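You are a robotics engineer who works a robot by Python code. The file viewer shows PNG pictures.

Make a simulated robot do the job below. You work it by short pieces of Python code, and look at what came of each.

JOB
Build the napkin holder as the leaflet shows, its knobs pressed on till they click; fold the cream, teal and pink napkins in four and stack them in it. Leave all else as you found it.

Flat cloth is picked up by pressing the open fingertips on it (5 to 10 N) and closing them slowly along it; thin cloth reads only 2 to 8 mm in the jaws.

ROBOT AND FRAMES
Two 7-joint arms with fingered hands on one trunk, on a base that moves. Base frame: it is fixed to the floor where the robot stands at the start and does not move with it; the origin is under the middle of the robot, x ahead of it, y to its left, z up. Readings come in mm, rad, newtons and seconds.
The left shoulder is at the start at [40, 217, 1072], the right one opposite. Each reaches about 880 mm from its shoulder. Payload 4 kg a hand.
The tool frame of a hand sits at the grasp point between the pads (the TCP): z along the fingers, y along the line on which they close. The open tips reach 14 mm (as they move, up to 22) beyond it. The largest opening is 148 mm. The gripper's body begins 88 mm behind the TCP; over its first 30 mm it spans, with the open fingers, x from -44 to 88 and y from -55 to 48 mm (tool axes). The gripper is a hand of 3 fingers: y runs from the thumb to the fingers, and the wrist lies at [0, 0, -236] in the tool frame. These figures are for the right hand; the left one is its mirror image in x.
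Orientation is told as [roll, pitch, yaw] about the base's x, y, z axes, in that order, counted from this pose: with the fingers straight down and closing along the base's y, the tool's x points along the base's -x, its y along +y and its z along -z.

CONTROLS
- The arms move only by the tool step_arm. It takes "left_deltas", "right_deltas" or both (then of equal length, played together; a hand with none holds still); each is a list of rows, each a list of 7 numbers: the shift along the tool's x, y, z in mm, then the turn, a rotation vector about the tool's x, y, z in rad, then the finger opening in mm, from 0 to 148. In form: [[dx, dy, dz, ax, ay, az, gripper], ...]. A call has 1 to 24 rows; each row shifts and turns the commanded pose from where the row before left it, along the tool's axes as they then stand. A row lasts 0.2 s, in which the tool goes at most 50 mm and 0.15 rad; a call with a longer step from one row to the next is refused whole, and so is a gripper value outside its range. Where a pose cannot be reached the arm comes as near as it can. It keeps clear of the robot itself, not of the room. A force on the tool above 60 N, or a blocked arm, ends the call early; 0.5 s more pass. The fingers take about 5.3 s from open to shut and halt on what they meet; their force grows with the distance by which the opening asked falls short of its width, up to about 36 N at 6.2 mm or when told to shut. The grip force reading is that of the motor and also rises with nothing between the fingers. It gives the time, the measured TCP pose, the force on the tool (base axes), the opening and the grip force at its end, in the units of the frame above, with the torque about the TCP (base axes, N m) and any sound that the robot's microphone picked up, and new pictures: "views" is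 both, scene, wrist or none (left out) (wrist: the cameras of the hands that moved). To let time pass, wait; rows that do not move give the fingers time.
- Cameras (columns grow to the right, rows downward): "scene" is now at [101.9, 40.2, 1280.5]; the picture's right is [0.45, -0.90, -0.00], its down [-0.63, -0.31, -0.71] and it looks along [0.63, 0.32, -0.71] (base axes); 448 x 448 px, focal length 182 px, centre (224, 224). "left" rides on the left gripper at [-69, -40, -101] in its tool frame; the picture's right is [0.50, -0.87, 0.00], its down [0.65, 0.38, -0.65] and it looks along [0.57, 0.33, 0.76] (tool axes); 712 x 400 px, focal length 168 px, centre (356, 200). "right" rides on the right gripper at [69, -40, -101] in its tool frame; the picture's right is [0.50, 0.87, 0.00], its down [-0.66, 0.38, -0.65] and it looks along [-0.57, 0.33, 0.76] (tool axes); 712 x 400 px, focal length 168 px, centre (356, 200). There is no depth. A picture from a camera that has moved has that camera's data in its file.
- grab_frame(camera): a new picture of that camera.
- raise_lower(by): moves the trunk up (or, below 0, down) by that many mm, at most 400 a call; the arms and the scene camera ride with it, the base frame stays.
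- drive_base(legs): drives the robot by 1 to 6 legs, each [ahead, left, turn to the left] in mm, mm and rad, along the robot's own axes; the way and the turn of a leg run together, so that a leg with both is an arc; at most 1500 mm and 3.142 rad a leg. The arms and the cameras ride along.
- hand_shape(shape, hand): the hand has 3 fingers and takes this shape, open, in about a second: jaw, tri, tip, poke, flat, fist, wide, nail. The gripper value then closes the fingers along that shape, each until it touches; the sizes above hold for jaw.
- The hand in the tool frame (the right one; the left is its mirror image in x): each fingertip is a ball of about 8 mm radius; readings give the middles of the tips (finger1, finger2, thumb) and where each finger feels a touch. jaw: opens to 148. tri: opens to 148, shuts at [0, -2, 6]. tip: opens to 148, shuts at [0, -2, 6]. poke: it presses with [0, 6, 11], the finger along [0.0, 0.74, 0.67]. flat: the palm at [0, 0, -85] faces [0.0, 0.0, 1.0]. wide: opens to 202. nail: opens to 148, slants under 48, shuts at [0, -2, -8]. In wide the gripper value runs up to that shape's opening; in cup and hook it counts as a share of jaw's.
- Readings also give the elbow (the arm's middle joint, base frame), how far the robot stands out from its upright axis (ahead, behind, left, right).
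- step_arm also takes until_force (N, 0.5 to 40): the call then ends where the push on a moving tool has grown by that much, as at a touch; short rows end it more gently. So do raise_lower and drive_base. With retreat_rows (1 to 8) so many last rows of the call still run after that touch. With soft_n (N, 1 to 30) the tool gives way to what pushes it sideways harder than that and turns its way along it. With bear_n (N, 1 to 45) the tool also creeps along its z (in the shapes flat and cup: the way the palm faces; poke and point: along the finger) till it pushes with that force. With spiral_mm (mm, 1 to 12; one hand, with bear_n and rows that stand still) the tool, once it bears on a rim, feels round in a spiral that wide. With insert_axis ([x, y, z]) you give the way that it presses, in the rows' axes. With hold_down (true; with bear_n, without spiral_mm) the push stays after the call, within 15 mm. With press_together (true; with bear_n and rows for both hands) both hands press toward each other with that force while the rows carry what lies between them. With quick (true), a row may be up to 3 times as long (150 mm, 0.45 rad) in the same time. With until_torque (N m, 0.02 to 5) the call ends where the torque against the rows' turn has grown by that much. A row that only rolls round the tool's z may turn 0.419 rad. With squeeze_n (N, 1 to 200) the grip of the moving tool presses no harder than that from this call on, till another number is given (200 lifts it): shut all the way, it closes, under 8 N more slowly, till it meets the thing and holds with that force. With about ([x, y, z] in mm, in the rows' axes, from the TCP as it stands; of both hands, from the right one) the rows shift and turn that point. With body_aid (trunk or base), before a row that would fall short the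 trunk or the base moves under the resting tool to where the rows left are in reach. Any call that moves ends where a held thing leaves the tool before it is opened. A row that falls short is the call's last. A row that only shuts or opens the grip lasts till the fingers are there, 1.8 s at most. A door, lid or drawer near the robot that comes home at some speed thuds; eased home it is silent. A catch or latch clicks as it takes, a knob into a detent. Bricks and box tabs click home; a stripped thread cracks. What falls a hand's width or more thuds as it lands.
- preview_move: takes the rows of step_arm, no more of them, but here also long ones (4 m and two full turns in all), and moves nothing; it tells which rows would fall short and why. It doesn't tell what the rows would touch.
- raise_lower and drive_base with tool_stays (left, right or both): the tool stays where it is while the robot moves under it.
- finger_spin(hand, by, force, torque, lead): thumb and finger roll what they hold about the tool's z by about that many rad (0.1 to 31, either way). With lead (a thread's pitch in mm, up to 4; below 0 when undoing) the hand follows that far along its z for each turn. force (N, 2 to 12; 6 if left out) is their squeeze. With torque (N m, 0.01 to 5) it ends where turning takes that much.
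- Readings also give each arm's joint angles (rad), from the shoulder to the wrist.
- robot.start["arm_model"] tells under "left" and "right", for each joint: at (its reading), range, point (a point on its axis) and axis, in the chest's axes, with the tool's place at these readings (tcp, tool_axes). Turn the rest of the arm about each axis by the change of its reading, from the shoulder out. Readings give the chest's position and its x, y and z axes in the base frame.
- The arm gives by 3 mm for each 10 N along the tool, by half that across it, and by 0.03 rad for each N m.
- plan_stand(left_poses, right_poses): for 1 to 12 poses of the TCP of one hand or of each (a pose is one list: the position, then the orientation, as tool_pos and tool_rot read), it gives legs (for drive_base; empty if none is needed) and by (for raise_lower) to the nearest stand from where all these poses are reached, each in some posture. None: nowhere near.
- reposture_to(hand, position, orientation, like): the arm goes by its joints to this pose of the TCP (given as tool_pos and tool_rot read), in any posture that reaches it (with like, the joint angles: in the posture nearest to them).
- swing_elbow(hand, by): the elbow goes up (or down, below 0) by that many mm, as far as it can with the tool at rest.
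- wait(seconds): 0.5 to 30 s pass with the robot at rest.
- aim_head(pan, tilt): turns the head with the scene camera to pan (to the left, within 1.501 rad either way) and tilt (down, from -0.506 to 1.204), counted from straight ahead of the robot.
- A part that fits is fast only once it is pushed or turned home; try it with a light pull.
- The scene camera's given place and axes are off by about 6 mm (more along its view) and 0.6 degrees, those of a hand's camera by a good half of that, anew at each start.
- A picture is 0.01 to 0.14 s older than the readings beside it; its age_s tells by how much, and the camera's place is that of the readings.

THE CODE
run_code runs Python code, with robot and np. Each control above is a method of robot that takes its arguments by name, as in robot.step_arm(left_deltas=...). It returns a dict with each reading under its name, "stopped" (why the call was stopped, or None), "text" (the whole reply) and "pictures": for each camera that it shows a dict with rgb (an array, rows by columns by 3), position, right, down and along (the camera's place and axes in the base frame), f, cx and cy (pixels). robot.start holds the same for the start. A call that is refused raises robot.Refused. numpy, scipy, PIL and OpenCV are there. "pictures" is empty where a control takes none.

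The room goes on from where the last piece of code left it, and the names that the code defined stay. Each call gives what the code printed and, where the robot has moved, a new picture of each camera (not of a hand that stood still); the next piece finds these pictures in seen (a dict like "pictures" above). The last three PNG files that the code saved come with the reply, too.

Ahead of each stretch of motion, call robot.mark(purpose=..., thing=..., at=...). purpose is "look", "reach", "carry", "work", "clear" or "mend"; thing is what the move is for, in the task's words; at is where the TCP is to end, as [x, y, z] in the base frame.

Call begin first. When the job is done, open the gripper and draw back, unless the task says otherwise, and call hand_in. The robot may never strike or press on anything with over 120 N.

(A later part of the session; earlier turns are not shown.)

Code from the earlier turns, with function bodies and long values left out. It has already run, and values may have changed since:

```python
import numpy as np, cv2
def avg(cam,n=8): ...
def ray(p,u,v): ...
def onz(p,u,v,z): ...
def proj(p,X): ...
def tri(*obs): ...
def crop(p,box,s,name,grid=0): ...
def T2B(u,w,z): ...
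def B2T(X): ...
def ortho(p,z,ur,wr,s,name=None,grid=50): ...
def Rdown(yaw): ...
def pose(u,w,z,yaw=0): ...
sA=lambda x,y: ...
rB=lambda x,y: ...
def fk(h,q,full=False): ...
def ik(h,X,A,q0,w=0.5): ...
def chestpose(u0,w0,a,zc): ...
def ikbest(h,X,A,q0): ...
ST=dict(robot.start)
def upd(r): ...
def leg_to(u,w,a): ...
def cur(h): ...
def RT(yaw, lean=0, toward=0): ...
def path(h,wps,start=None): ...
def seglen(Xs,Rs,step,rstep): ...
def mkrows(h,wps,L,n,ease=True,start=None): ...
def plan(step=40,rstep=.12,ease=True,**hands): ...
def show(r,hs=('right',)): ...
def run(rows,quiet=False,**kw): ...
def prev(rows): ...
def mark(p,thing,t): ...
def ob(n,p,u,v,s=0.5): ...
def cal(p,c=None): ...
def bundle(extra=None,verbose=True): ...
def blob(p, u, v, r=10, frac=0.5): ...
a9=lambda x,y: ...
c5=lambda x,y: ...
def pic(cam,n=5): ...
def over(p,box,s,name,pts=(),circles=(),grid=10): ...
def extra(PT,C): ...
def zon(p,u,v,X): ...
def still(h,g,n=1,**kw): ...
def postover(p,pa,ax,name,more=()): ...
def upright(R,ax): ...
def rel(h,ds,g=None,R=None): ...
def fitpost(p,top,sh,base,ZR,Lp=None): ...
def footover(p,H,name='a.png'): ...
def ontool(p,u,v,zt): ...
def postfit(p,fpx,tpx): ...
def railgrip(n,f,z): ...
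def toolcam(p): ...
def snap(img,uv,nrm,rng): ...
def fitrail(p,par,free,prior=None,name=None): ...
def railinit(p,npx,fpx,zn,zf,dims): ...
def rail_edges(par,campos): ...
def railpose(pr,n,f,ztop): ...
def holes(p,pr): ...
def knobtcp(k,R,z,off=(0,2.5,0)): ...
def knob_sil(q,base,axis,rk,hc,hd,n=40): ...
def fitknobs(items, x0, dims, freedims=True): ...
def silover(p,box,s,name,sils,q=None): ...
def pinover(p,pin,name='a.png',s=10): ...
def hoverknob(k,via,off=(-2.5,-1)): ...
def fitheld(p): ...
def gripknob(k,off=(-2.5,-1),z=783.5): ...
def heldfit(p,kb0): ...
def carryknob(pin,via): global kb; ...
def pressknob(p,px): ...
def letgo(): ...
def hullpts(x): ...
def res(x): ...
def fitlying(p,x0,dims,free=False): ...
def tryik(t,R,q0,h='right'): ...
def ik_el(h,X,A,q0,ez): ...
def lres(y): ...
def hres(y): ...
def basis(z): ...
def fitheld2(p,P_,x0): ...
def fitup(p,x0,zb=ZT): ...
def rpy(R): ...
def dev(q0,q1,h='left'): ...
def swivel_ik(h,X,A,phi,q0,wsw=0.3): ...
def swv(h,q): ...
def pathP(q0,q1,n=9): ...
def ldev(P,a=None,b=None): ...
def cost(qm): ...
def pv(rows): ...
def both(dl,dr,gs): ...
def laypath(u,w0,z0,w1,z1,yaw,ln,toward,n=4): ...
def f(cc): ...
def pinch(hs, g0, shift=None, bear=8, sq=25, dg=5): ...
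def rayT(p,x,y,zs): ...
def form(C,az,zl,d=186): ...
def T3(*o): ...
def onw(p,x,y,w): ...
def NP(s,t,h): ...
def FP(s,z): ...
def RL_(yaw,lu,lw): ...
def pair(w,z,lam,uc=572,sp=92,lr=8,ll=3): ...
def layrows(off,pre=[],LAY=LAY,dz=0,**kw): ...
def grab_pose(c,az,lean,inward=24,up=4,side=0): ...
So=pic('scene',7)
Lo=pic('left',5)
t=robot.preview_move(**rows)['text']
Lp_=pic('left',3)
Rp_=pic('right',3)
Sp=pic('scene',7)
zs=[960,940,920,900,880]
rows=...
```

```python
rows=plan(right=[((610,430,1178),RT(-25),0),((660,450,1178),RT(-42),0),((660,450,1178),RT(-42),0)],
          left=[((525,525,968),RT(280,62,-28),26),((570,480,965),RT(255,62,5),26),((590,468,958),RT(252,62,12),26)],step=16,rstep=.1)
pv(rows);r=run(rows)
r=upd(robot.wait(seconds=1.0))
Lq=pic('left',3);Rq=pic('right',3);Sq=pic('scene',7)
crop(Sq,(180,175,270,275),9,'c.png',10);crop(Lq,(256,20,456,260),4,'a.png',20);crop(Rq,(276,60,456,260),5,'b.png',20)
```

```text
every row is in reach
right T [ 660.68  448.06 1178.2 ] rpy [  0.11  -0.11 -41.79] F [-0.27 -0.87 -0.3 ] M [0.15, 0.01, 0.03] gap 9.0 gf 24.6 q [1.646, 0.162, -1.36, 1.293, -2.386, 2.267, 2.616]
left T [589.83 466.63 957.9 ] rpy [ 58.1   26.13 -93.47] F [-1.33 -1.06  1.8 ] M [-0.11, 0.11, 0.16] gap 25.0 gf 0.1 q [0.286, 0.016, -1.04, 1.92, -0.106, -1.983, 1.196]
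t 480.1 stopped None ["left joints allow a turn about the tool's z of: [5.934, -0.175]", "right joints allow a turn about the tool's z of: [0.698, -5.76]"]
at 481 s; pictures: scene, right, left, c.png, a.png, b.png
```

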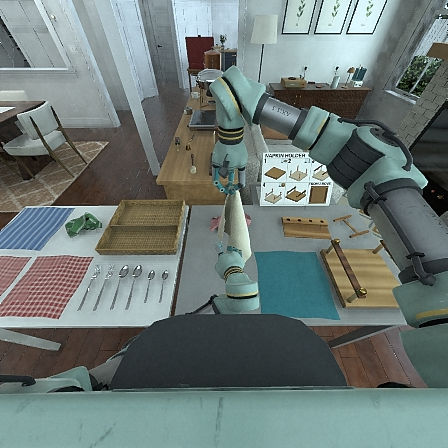

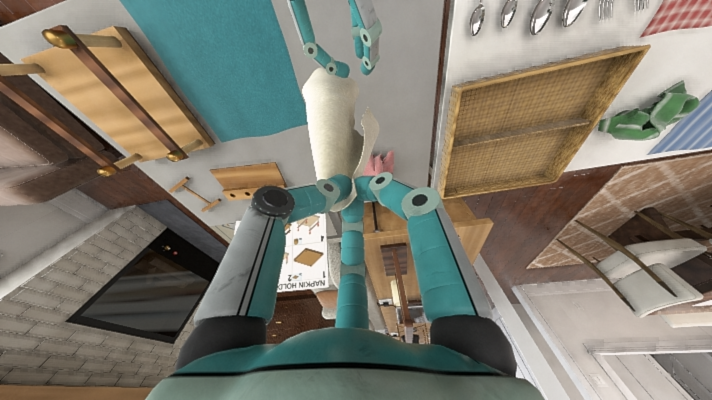

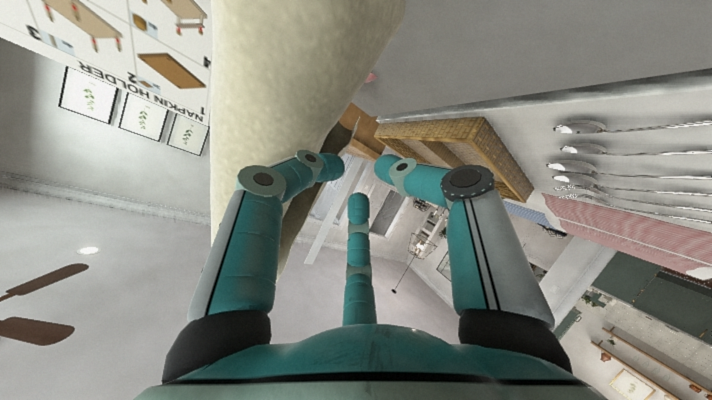

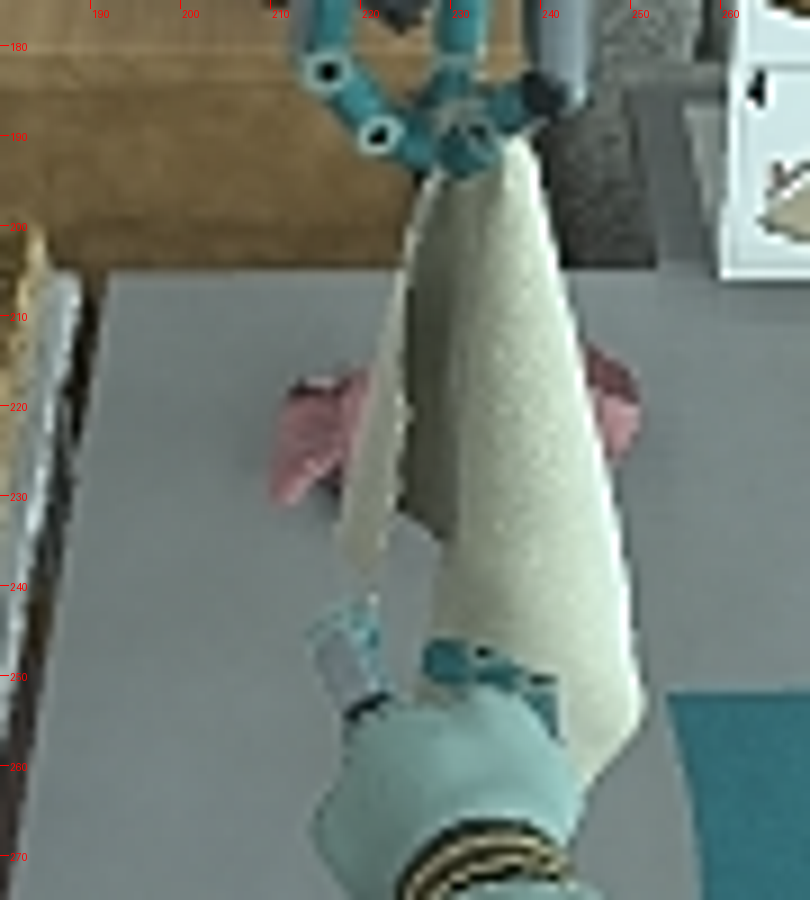

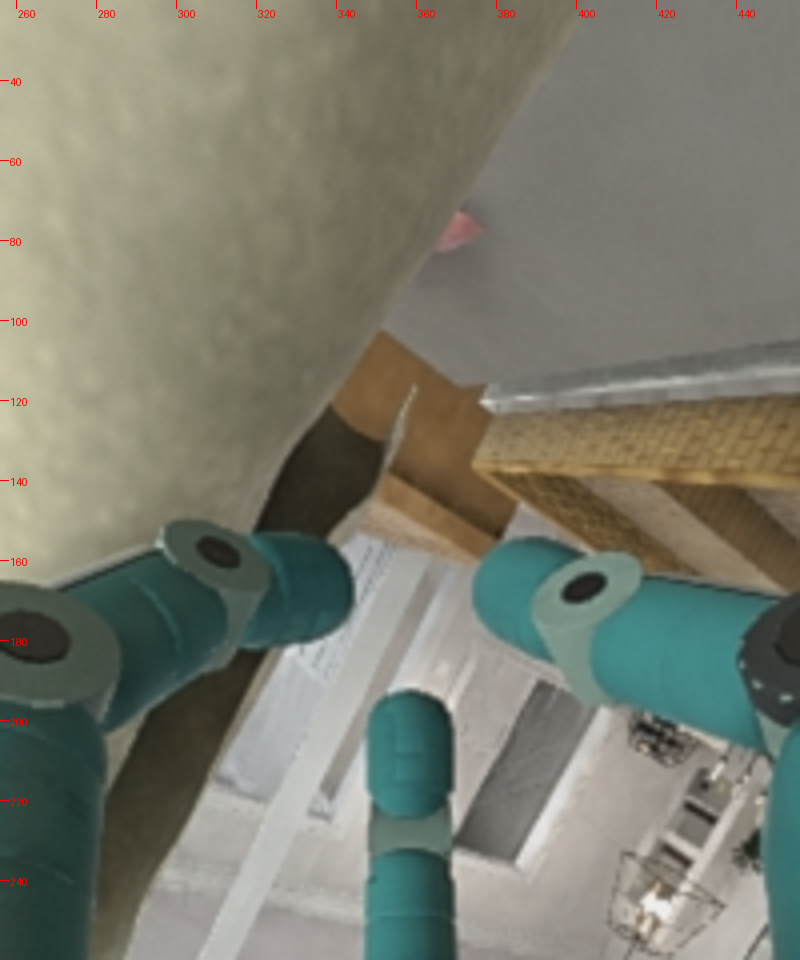

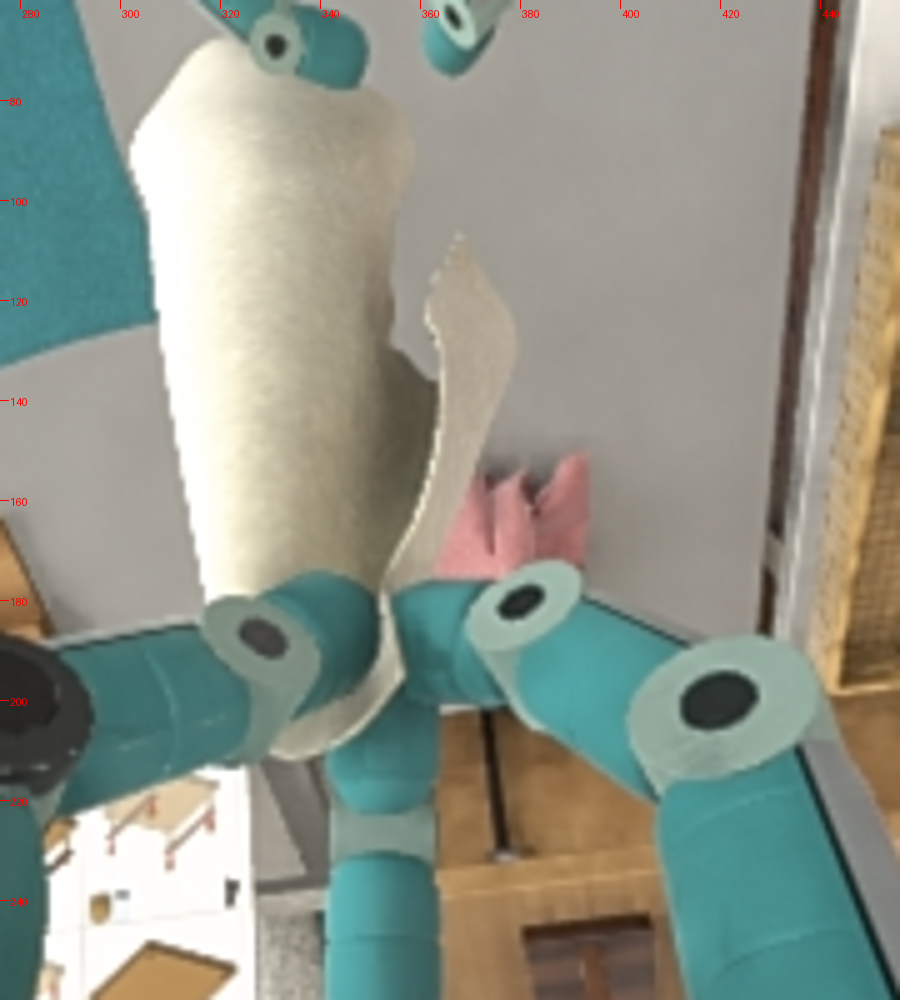

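```python
print('corner',T3((Sq,221.5,241.5),(Lq,359.5,116.5),(Rq,368,106)))
print('turn',T3((Sq,217.5,235),(Rq,379.5,127)),T3((Lq,351,140),(Rq,379.5,127)),T3((Lq,351,140),(Rq,362,122)))
print('edge up',T3((Sq,224,228),(Rq,362,122)),T3((Sq,225,220),(Rq,364,143)))
zs=[980,940,900,860,820]
for nm,p,x,y in [('R lobe a',Rq,358,88),('R lobe b',Rq,354,110),('R lobe c',Rq,322,68),('R lobe d',Rq,302,90),('S lobe',Sq,226,252),('S lobe2',Sq,231,235),('L lobe',Lq,352,101),('L lobe2',Lq,399,25)]:
    print(nm,[tuple(int(v) for v in a) for a in rayT(p,x,y,zs)])
```

```text
corner (array([670., 474., 898.]), [3.5, 1.8, 2.3])
turn (array([715., 492., 891.]), [0.2, 0.2]) (array([706., 491., 916.]), [0.6, 0.6]) (array([682., 469., 923.]), [12.8, 12.8])
edge up (array([666., 461., 996.]), [2.2, 2.2]) (array([ 694.,  458., 1010.]), [1.3, 1.3])
R lobe a [(623, 462, 980), (628, 461, 940), (633, 460, 900), (639, 460, 860), (644, 459, 820)]
R lobe b [(650, 450, 980), (659, 447, 940), (668, 445, 900), (677, 443, 860), (686, 441, 820)]
R lobe c [(590, 418, 980), (590, 411, 940), (591, 404, 900), (592, 398, 860), (593, 391, 820)]
R lobe d [(608, 380, 980), (611, 368, 940), (614, 356, 900), (618, 345, 860), (621, 333, 820)]
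S lobe [(569, 458, 980), (595, 457, 940), (621, 456, 900), (647, 456, 860), (672, 455, 820)]
S lobe2 [(644, 437, 980), (676, 435, 940), (707, 433, 900), (738, 431, 860), (770, 429, 820)]
L lobe [(407, 385, 980), (522, 418, 940), (637, 451, 900), (752, 484, 860), (867, 517, 820)]
L lobe2 [(453, 396, 980), (502, 414, 940), (551, 431, 900), (600, 448, 860), (650, 465, 820)]
at 481 s; pictures: none, as the robot has not moved
```

```python
RG=RT(170,62,-10);axg=np.array([np.cos(np.radians(-10))*np.sin(np.radians(62)),np.sin(np.radians(-10))*np.sin(np.radians(62)),-np.cos(np.radians(62))])
tip0=np.array([660,470,926.]);tip1=np.array([690,481,921.])
G0=tip0-6*axg;G1=tip1-6*axg
app=[(tuple(G0-45*axg+[0,8,0]),RT(195,62,-3),30),(tuple(G0-12*axg+[0,3,0]),RG,32)]
sw=[(tuple(G1),RG,32),((590,478,945),RT(175,45,-5),0),((500,474,1005),RT(180,22,0),0),((445,470,1085),RT(180,0),0)]
rr=[((660.7,448,1178),RT(-42),0)]*3+[((668,452,1165),RT(-30),0),((680,460,1130),RT(-15),0),((688,470,1085),RT(0),0)]
rows=plan(left=app+sw,right=rr,step=30,rstep=.12);print(len(rows['left_deltas']));pv(rows)
print(B2T(np.array(ST['left_elbow'])))
```

```text
23
every row is in reach
[269.8  661.23 972.  ]
at 481 s; pictures: scene
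```

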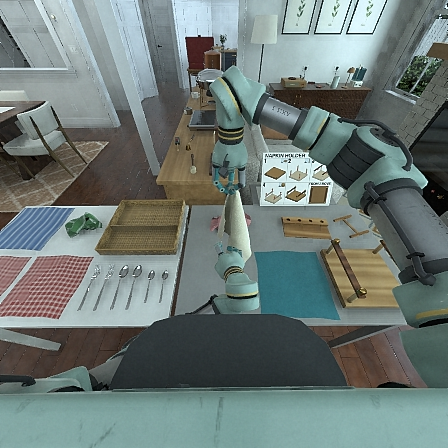

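```python
mark('mend','cream napkin',G1)
r=run(plan(left=app,step=14,rstep=.11))
Lr=pic('left',3);Rr=pic('right',3)
crop(Lr,(256,60,456,260),4,'a.png',20);crop(Rr,(296,30,436,200),6,'b.png',20)
```

```text
left T [644.03 477.06 934.4 ] rpy [  0.11  62.11 170.33] F [-2.06 -0.74  2.4 ] M [-0.06, 0.21, 0.17] gap 31.0 gf 0.1 q [0.775, 0.384, -1.529, 1.913, 0.204, -1.642, 0.389]
t 484.1 stopped None ["left joints allow a turn about the tool's z of: [4.363, -2.618]"]
at 484 s; pictures: scene, left, a.png, b.png
```

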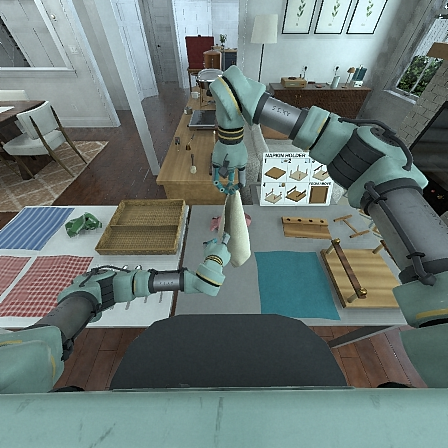

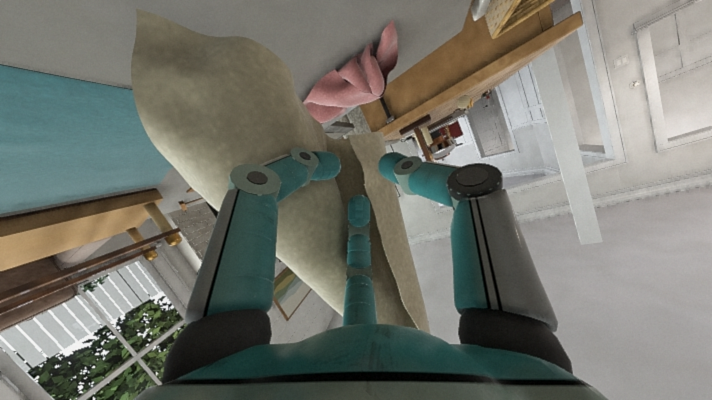

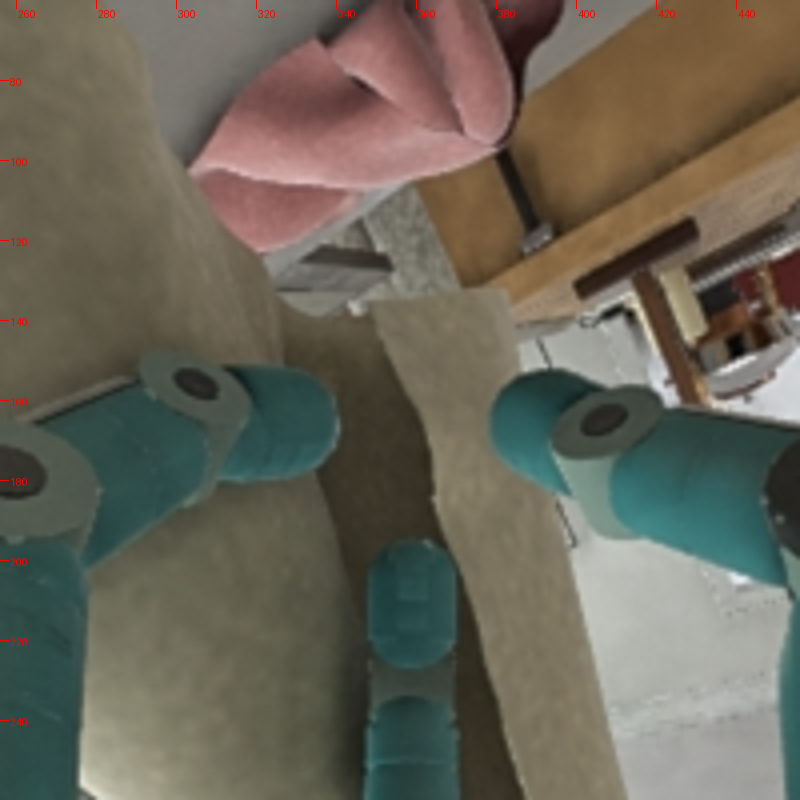

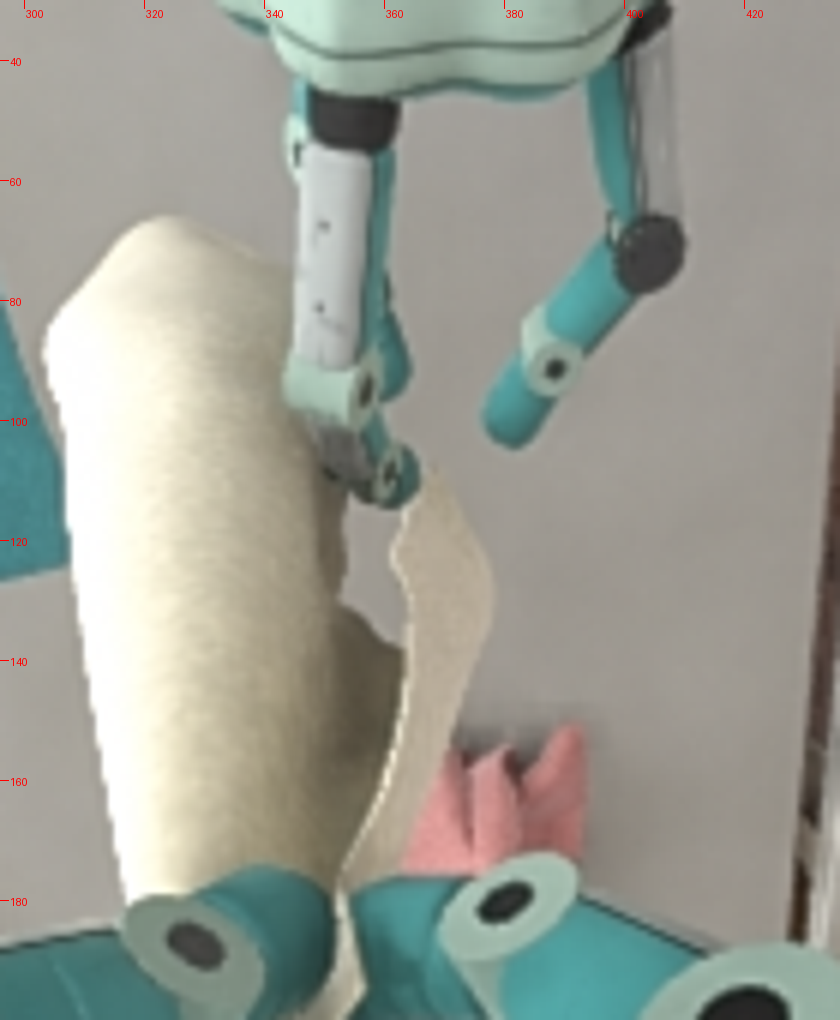

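```python
print(T3((Lr,349.5,135),(Rr,368,107)),T3((Lr,365,183),(Rr,361,122)),T3((Lr,382,132),(Rr,378.5,128)))
r=run(plan(left=[((652,468,932),RG,34),((668,467,928),RG,34),((684,476,923),RG,32)],step=6),quiet=True)
Rr=pic('right',1);crop(Rr,(296,30,436,200),6,'b.png',20)
r=run(rel('left',[(0,2,0)]*2,g=14),quiet=True,squeeze_n=25);r=still('left',0,2);print(ST['left_fingertips'])
Lr=pic('left',3);Rr=pic('right',3)
crop(Lr,(256,60,456,260),4,'a.png',20);crop(Rr,(296,30,436,200),6,'c.png',20)
```

```text
(array([670., 475., 896.]), [0.3, 0.3]) (array([684., 459., 938.]), [3.2, 3.2]) (array([713., 490., 901.]), [0.2, 0.2])
left T [684.82 478.91 923.6 ] rpy [  0.29  62.11 169.98] F [-2.08 -0.52  2.  ] M [-0.04, 0.14, 0.15] gap 15.0 gf 24.8 q [0.831, 0.372, -1.536, 1.768, 0.182, -1.471, 0.356]
t 488.2 stopped None ['left_mean force: [-1.75, -1.34, 2.07]', 'right_mean force: [-0.22, -0.93, -0.41]', "left joints allow a turn about the tool's z of: [4.363, -2.793]"]
[[-4.7, 1.7, -0.2], [5.3, 4.9, 1.7], [0.1, -9.6, 2.9]]
at 489 s; pictures: scene, left, b.png, a.png, c.png
```

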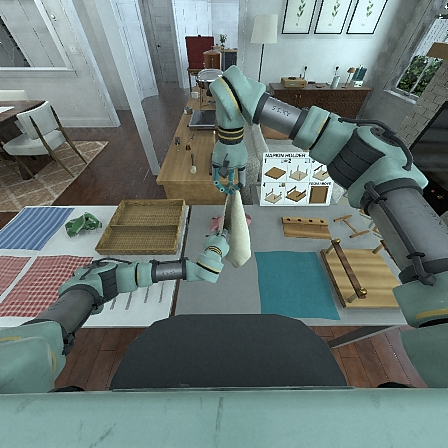

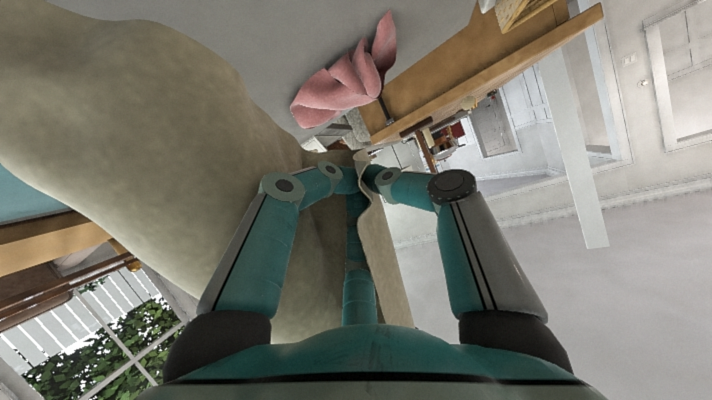

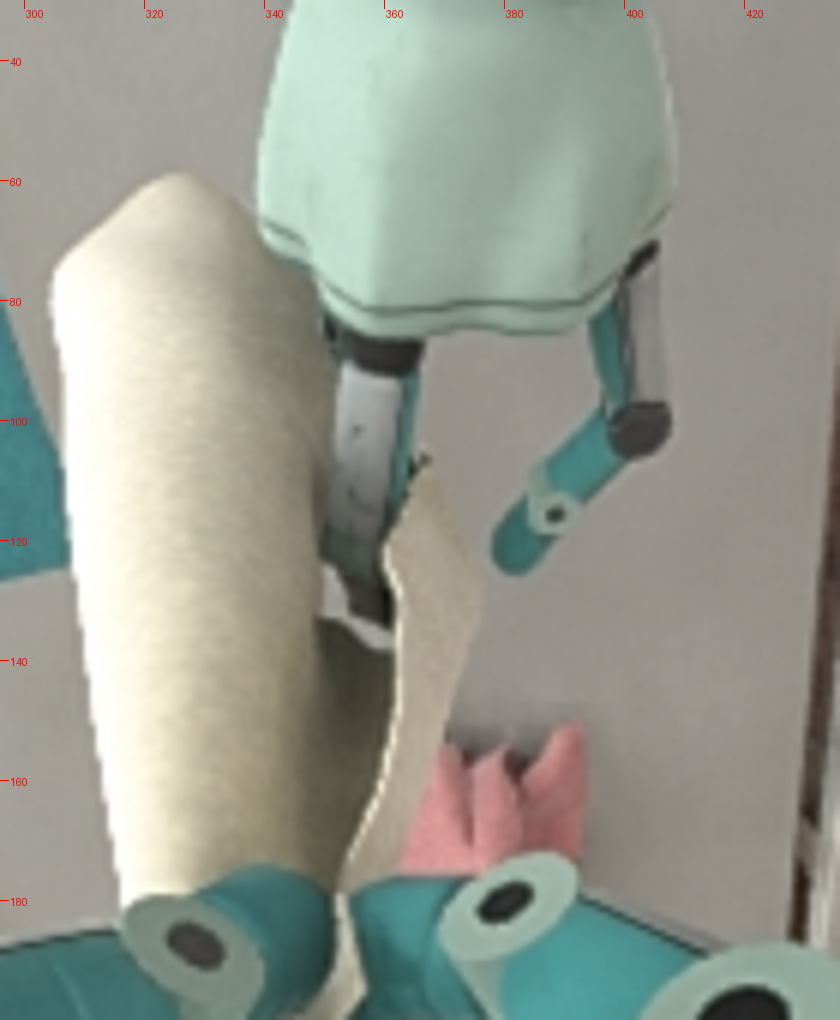

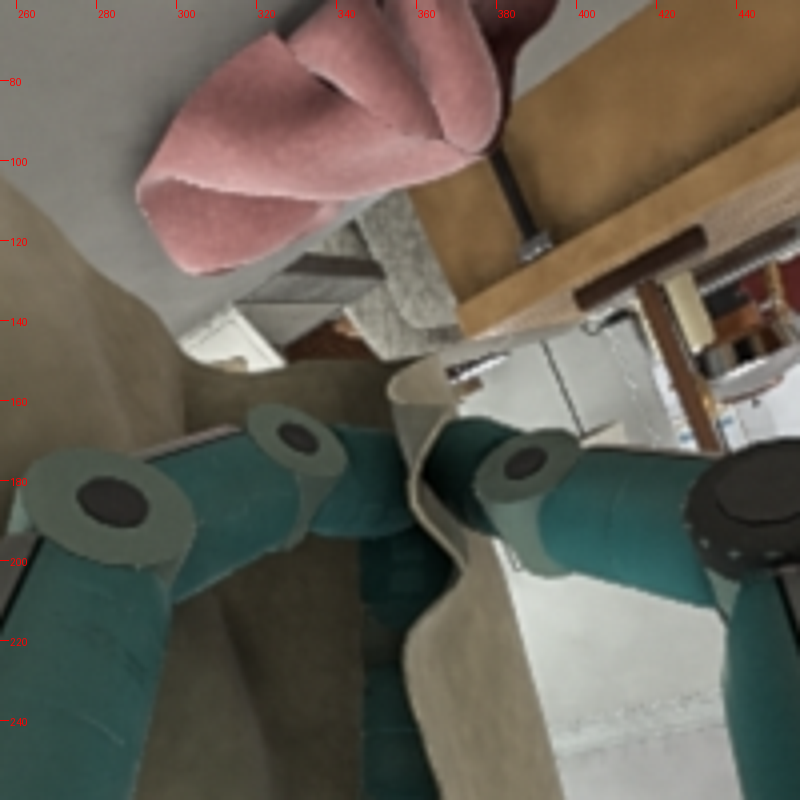

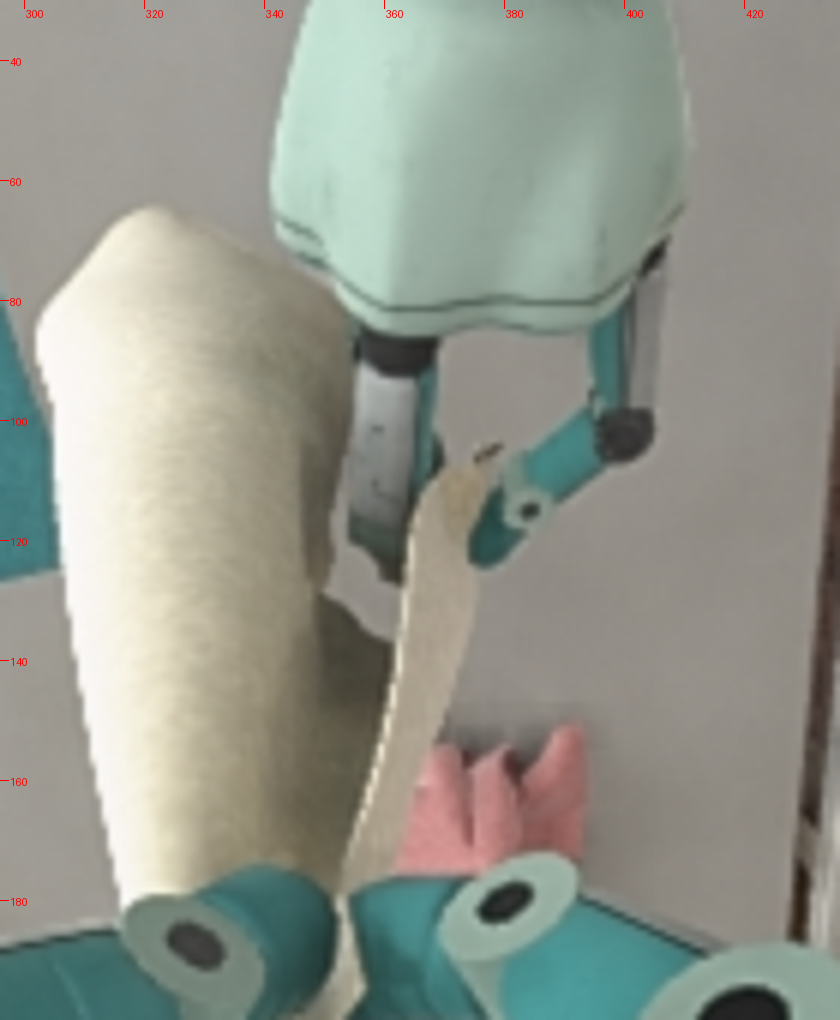

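```python
mark('mend','cream napkin',(682,555,1160))
Rr_=[(664,455,1178),(670,480,1175),(677,520,1168),(682,555,1160)]
angs=[22,45,68,90];ds=[250,248,247,247]
Lw=[((a[0]-d*np.sin(np.radians(t)),a[1]+22*(1-t/90),a[2]-d*np.cos(np.radians(t))),RT(170+10*t/90,62*(90-t)/95,-8),0) for a,t,d in zip(Rr_,angs,ds)]
rows=plan(left=Lw,right=[(a,RT(-42*(1-t/90)),0) for a,t in zip(Rr_,angs)],step=22,rstep=.09)
t=robot.preview_move(**rows)['text'];print(len(rows['left_deltas']),t)
if t.startswith('every row'): 
    r=run(rows)
    r=upd(robot.raise_lower(by=-95));show(r,('left','right'))
Ls=pic('left',3);Rs=pic('right',3)
```

```text
19 every row is in reach
left fingertips at the last pose, as now bent (base frame): [[175.0, 676.0, 1159.0], [185.0, 679.0, 1158.0], [175.0, 689.0, 1157.0]]
right fingertips at the last pose, as now bent (base frame): [[398.0, 782.0, 1158.0], [409.0, 785.0, 1158.0], [409.0, 772.0, 1157.0]]
left T [ 434.67  555.02 1160.3 ] rpy [   0.      0.23 -179.87] F [ 2.68 -0.61 -0.1 ] M [0.06, 0.12, -0.03] gap 14.4 gf 25.1 q [1.606, 0.468, -1.281, 2.349, 2.587, -2.21, 1.127]
right T [ 682.4   556.67 1160.3 ] rpy [ 0.    0.23 -0.48] F [-2.19 -0.03  0.1 ] M [0.03, 0.02, -0.02] gap 9.0 gf 24.4 q [1.689, -0.178, -1.48, 0.815, -2.25, 2.1, 1.859]
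t 493.3 stopped None ["left joints allow a turn about the tool's z of: [4.363, -3.316]", "right joints allow a turn about the tool's z of: [1.396, -4.887]"]
left T [ 434.81  555.07 1065.6 ] rpy [  -0.11    0.29 -179.87] F [ 1.53 -0.99  1.  ] M [0.17, -0.02, -0.02] gap 14.4 gf 24.9 q [1.595, 0.466, -1.269, 2.347, 2.599, -2.231, 1.141]
right T [ 682.56  556.27 1065.7 ] rpy [ 0.    0.23 -0.6 ] F [-1.81  0.35  0.3 ] M [-0.05, 0.04, -0.04] gap 9.0 gf 25.3 q [1.681, -0.182, -1.456, 0.81, -2.286, 2.119, 1.843]
t 495.2 stopped None []
at 496 s; pictures: scene, right, left
```

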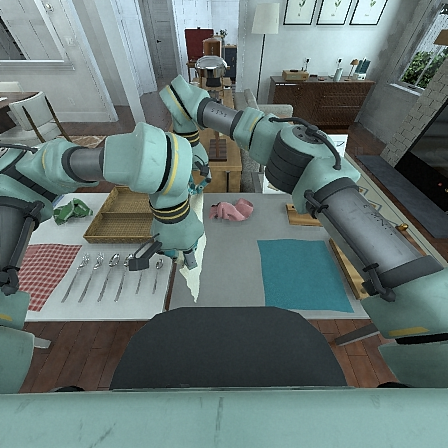

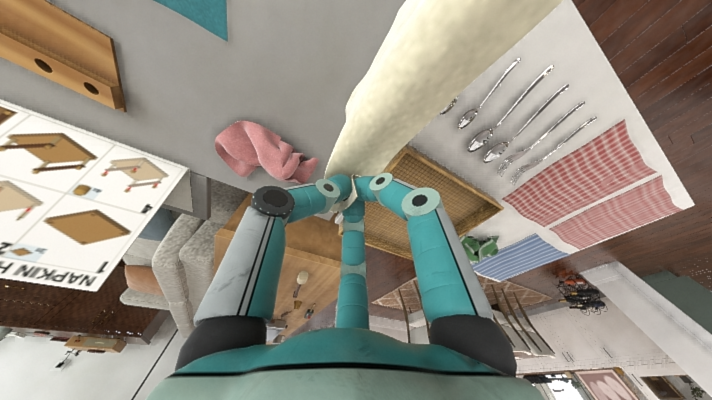

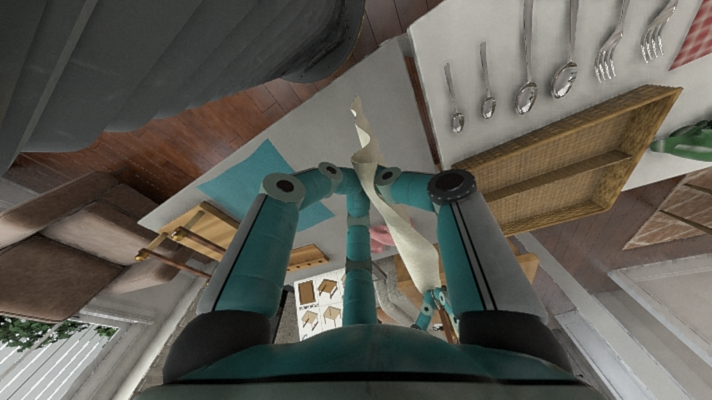

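```python
Ss=pic('scene',3);print(T3((Ss,195.5,302),(Ls,357,94)))
mark('mend','cream napkin',(684,345,888))
P=[(548,1046),(520,1030),(485,1014),(450,985),(345,888)]
rows=plan(right=[((686,w,z),RT(0),0) for w,z in P],left=[((442,w,z),RT(180),0) for w,z in P],step=18)
t=robot.preview_move(**rows)['text'];print(len(rows['left_deltas']),t)
if t.startswith('every row'): r=run(rows)
St=pic('scene',5);Lt=pic('left',3);Rt=pic('right',3)
ortho(cal(St),762,(370,760),(280,670),2,'c.png',50);ortho(cal(Lt),762,(370,760),(280,670),2,'a.png',50);ortho(cal(Rt),762,(370,760),(280,670),2,'b.png',50)
```

```text
(array([421., 561., 821.]), [1.7, 1.7])
16 every row is in reach
left fingertips at the last pose, as now bent (base frame): [[265.0, 486.0, 885.0], [275.0, 489.0, 884.0], [264.0, 499.0, 883.0]]
right fingertips at the last pose, as now bent (base frame): [[488.0, 591.0, 884.0], [497.0, 595.0, 884.0], [497.0, 581.0, 883.0]]
right T [686.83 343.04 885.9 ] rpy [ 0.52 -0.17  0.32] F [-1.39  0.06  0.3 ] M [0.0, 0.04, -0.02] gap 9.0 gf 25.0 q [1.335, 0.379, -1.471, 1.316, -2.365, 1.834, 1.913]
left T [440.96 342.44 886.4 ] rpy [  -0.11   -0.4  -179.87] F [ 0.57 -1.45  1.  ] M [0.3, -0.04, 0.0] gap 14.4 gf 24.9 q [1.108, -0.099, -1.44, 1.794, 1.998, -2.311, 1.093]
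t 499.3 stopped None ["left joints allow a turn about the tool's z of: [4.363, -2.094]", "right joints allow a turn about the tool's z of: [1.396, -5.061]"]
at 499 s; pictures: scene, right, left, c.png, a.png, b.png
```

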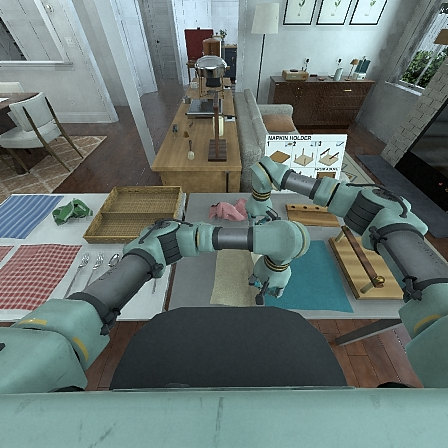

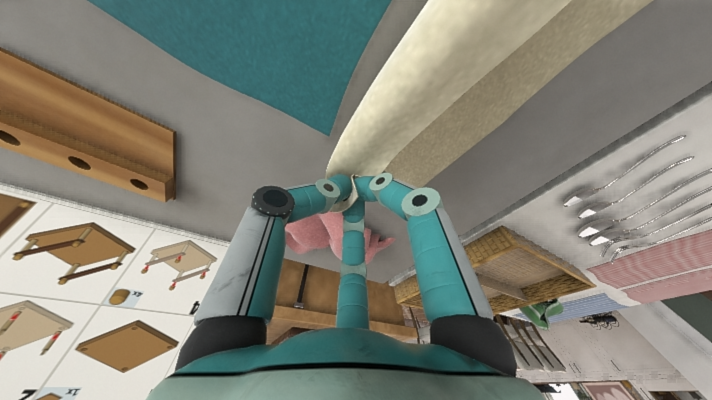

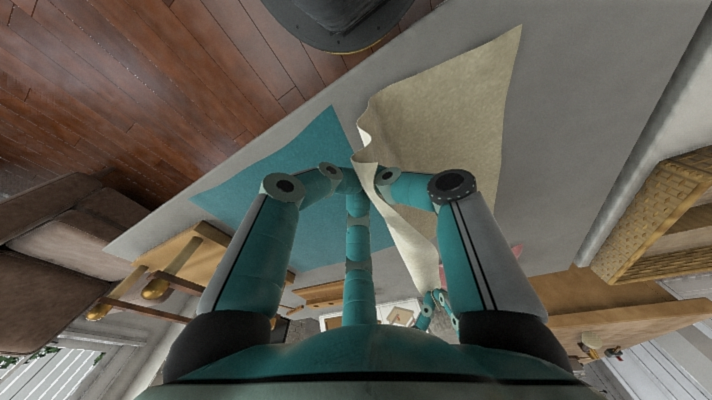

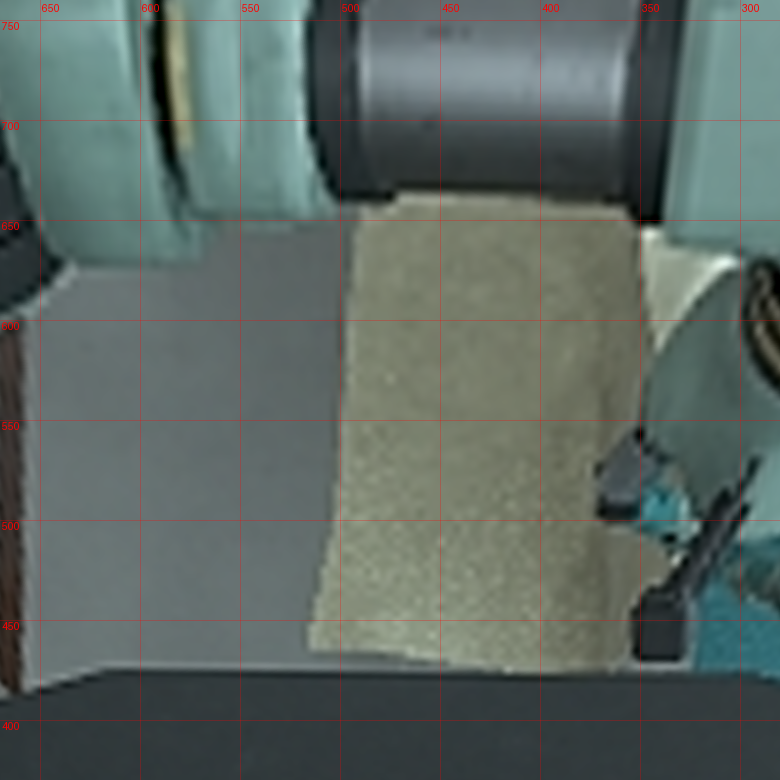

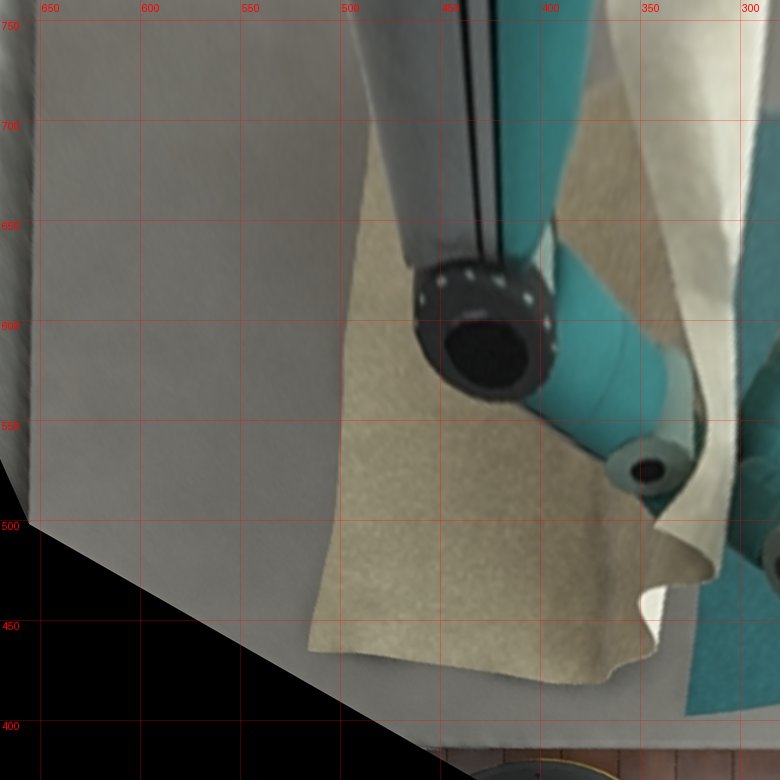

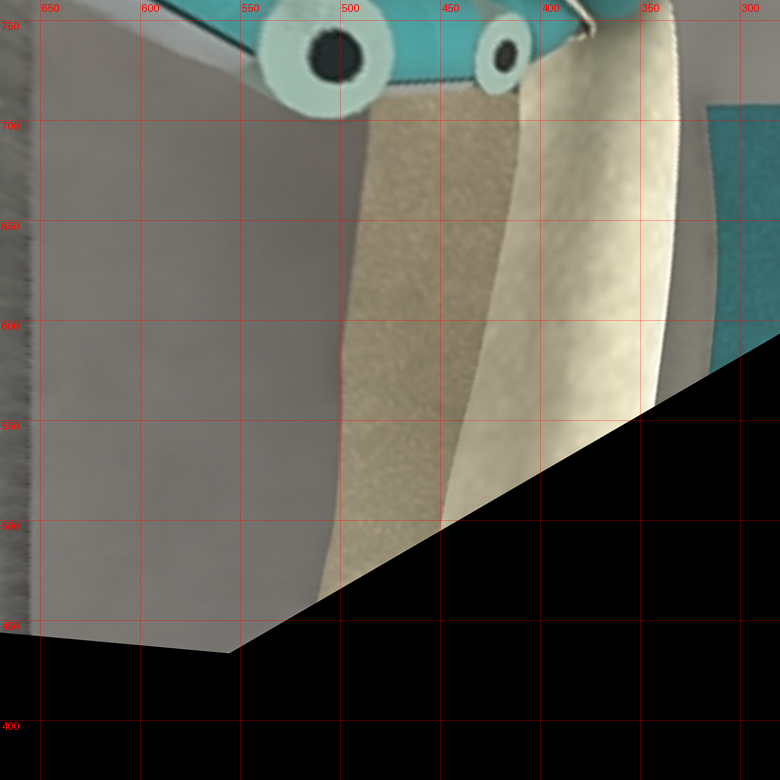

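```python
def mkframe(O,az_s,sgn):
    a=np.radians(az_s);es=np.array([np.cos(a),np.sin(a)]);et=sgn*np.array([-es[1],es[0]])
    def f(s,t,h,z0=768): p=np.array(O)+s*es+t*et;return (p[0],p[1],z0+h)
    return f
F=mkframe((434,516),-96,1);print(F(42,25,17),F(42,270,17))
Pp=[(165,98,0,.4),(122,96,3,.7),(82,76,6,1),(52,46,10,1),(42,18,12,1)]
rows=plan(right=[(F(s-(8 if i==0 else 0),270,h),RT(-6*k,ln,-96),0) for i,(s,h,ln,k) in enumerate(Pp)],left=[(F(s+(8 if i==0 else 0),25,h),RT(180-6*k,ln,-96),0) for i,(s,h,ln,k) in enumerate(Pp)],step=13)
t=robot.preview_move(**rows)['text'];print(len(rows['left_deltas']),t)
if t.startswith('every row'): r=run(rows)
St=pic('scene',5);Lt=pic('left',3);Rt=pic('right',3)
ortho(cal(St),764,(380,770),(280,600),2.4,'c.png',50);ortho(cal(Lt),764,(380,770),(280,600),2.4,'a.png',50);ortho(cal(Rt),764,(380,770),(280,600),2.4,'b.png',50)
```

```text
(np.float64(454.47285192696535), np.float64(471.6168688128412), 785) (np.float64(698.1307162921923), np.float64(446.00739531226606), 785)
15 every row is in reach
left fingertips at the last pose, as now bent (base frame): [[227.0, 610.0, 786.0], [236.0, 612.0, 785.0], [227.0, 622.0, 781.0]]
right fingertips at the last pose, as now bent (base frame): [[457.0, 690.0, 783.0], [467.0, 693.0, 783.0], [466.0, 679.0, 784.0]]
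right T [699.42 448.95 785.2 ] rpy [-12.32   0.11  -6.1 ] F [-1.14 -0.38  1.3 ] M [0.15, 0.08, -0.01] gap 9.0 gf 25.1 q [1.223, -0.19, -1.6, 0.501, -2.456, 1.742, 1.89]
left T [455.12 472.84 786.5 ] rpy [ 11.69   0.   173.88] F [ 0.39 -1.37  0.5 ] M [0.23, -0.07, 0.0] gap 14.1 gf 24.5 q [0.625, 0.333, -1.117, 2.023, 1.571, -2.155, 0.414]
t 503.4 stopped None ["left joints allow a turn about the tool's z of: [3.316, -2.618]", "right joints allow a turn about the tool's z of: [1.222, -4.887]"]
at 503 s; pictures: scene, right, left, c.png, a.png, b.png
```

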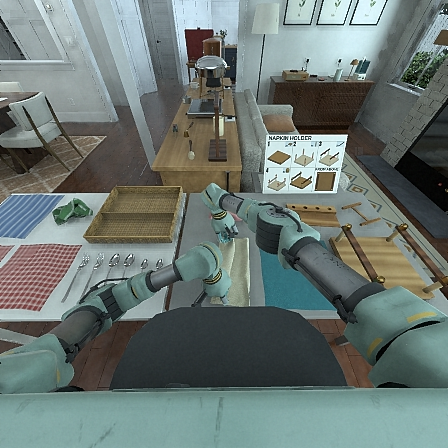

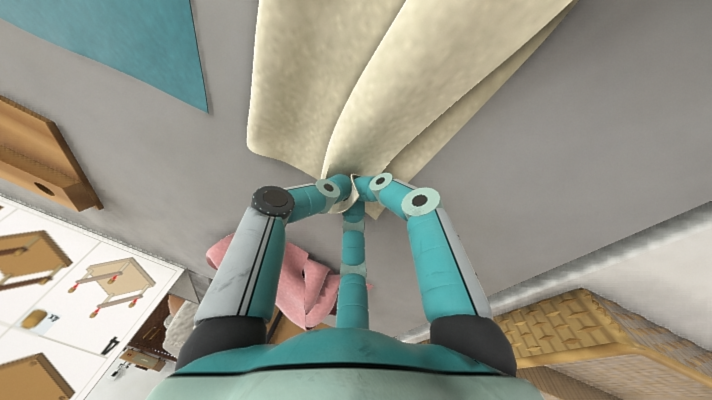

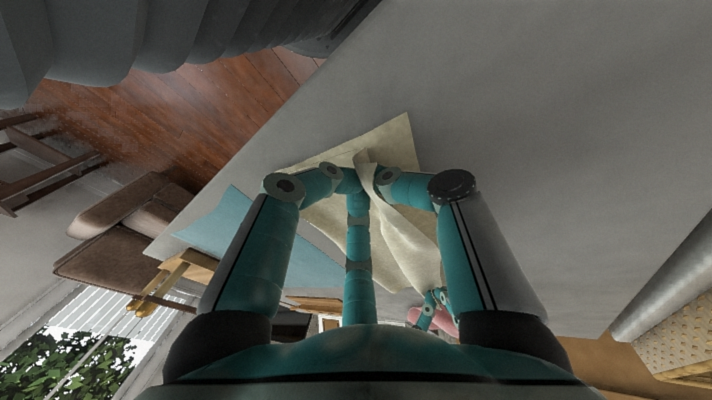

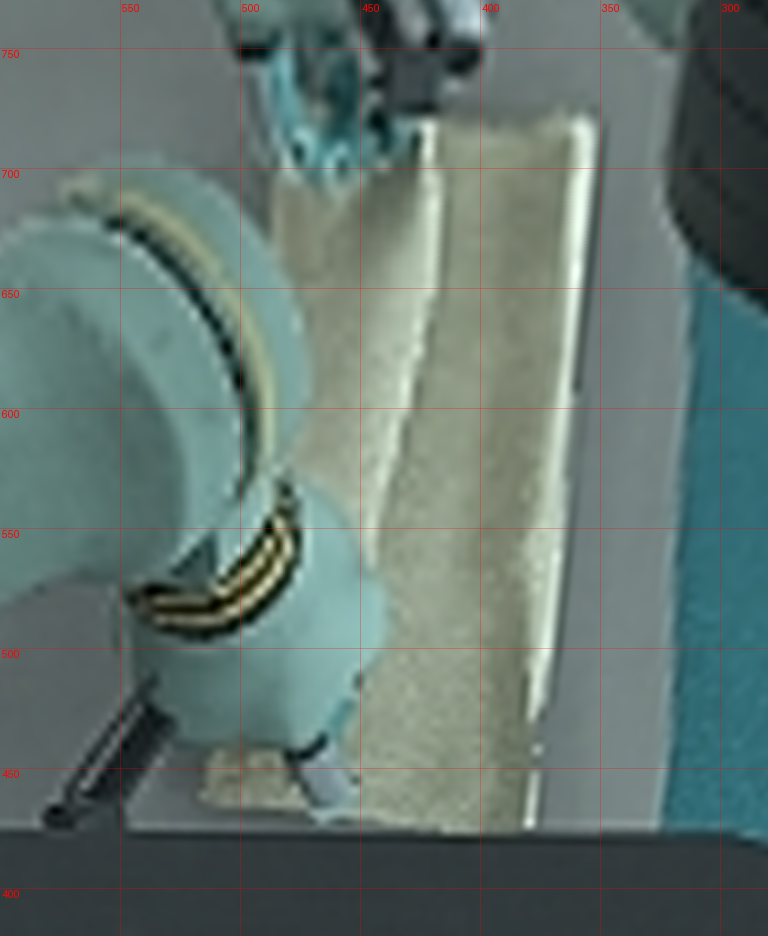

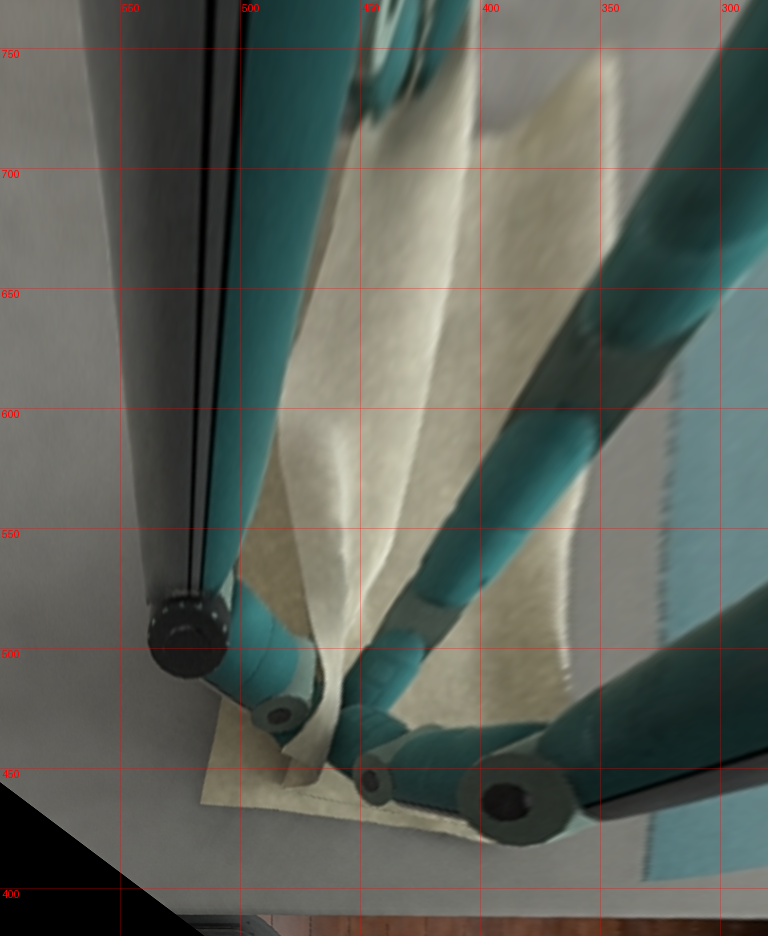

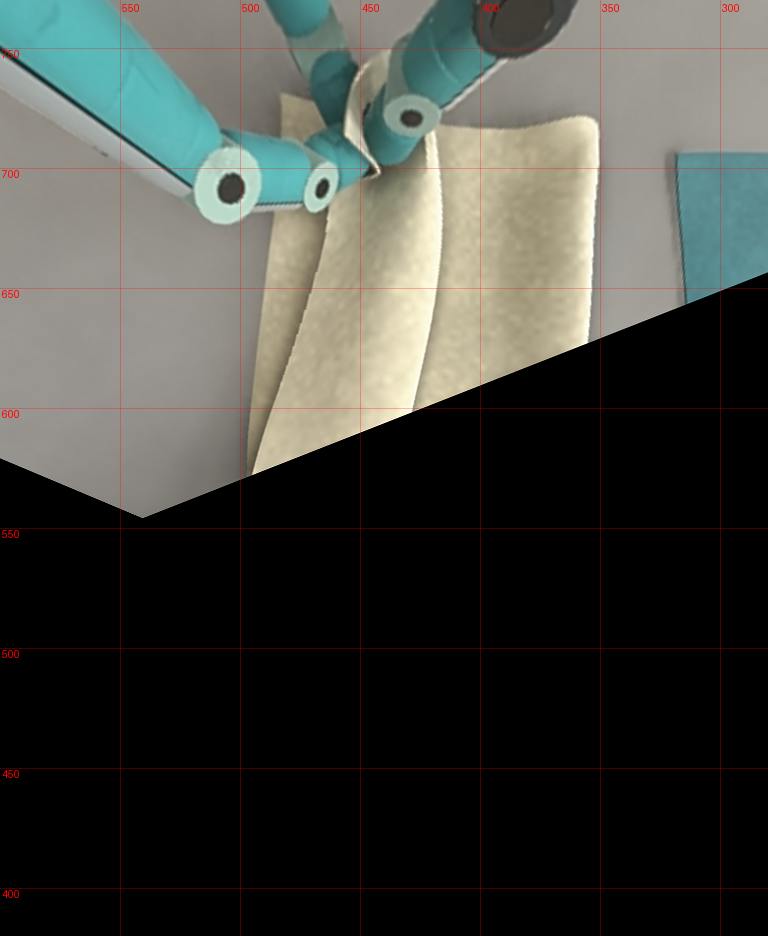

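```python
Pp=[(95,62,6),(172,76,0),(135,80,3),(100,64,7),(72,40,10),(62,17,12)]
rows=plan(right=[(F(s+3,270,h),RT(-6,ln,-96),0) for s,h,ln in Pp],left=[(F(s-2,27,h),RT(174,ln,-96),0) for s,h,ln in Pp],step=14)
pv(rows);r=run(rows)
St=pic('scene',5);Lt=pic('left',3);Rt=pic('right',3)
ortho(cal(St),768,(380,770),(280,600),2.4,'c.png',50);ortho(cal(Lt),764,(380,770),(280,600),2.4,'a.png',50);ortho(cal(Rt),764,(380,770),(280,600),2.4,'b.png',50)
```

```text
every row is in reach
right T [694.51 421.98 785.7 ] rpy [-12.09  -0.23  -5.98] F [-0.07 -0.41  1.1 ] M [0.1, 0.08, 0.0] gap 9.0 gf 25.3 q [1.222, -0.054, -1.595, 0.737, -2.494, 1.782, 1.965]
left T [453.97 453.07 784.3 ] rpy [ 12.09   0.29 174.11] F [-0.42 -1.23  1.2 ] M [0.25, -0.03, 0.01] gap 13.1 gf 25.4 q [0.611, 0.283, -1.115, 1.995, 1.545, -2.169, 0.424]
t 508.2 stopped None ["left joints allow a turn about the tool's z of: [3.316, -2.618]", "right joints allow a turn about the tool's z of: [1.222, -5.061]"]
at 508 s; pictures: scene, right, left, c.png, a.png, b.png
```

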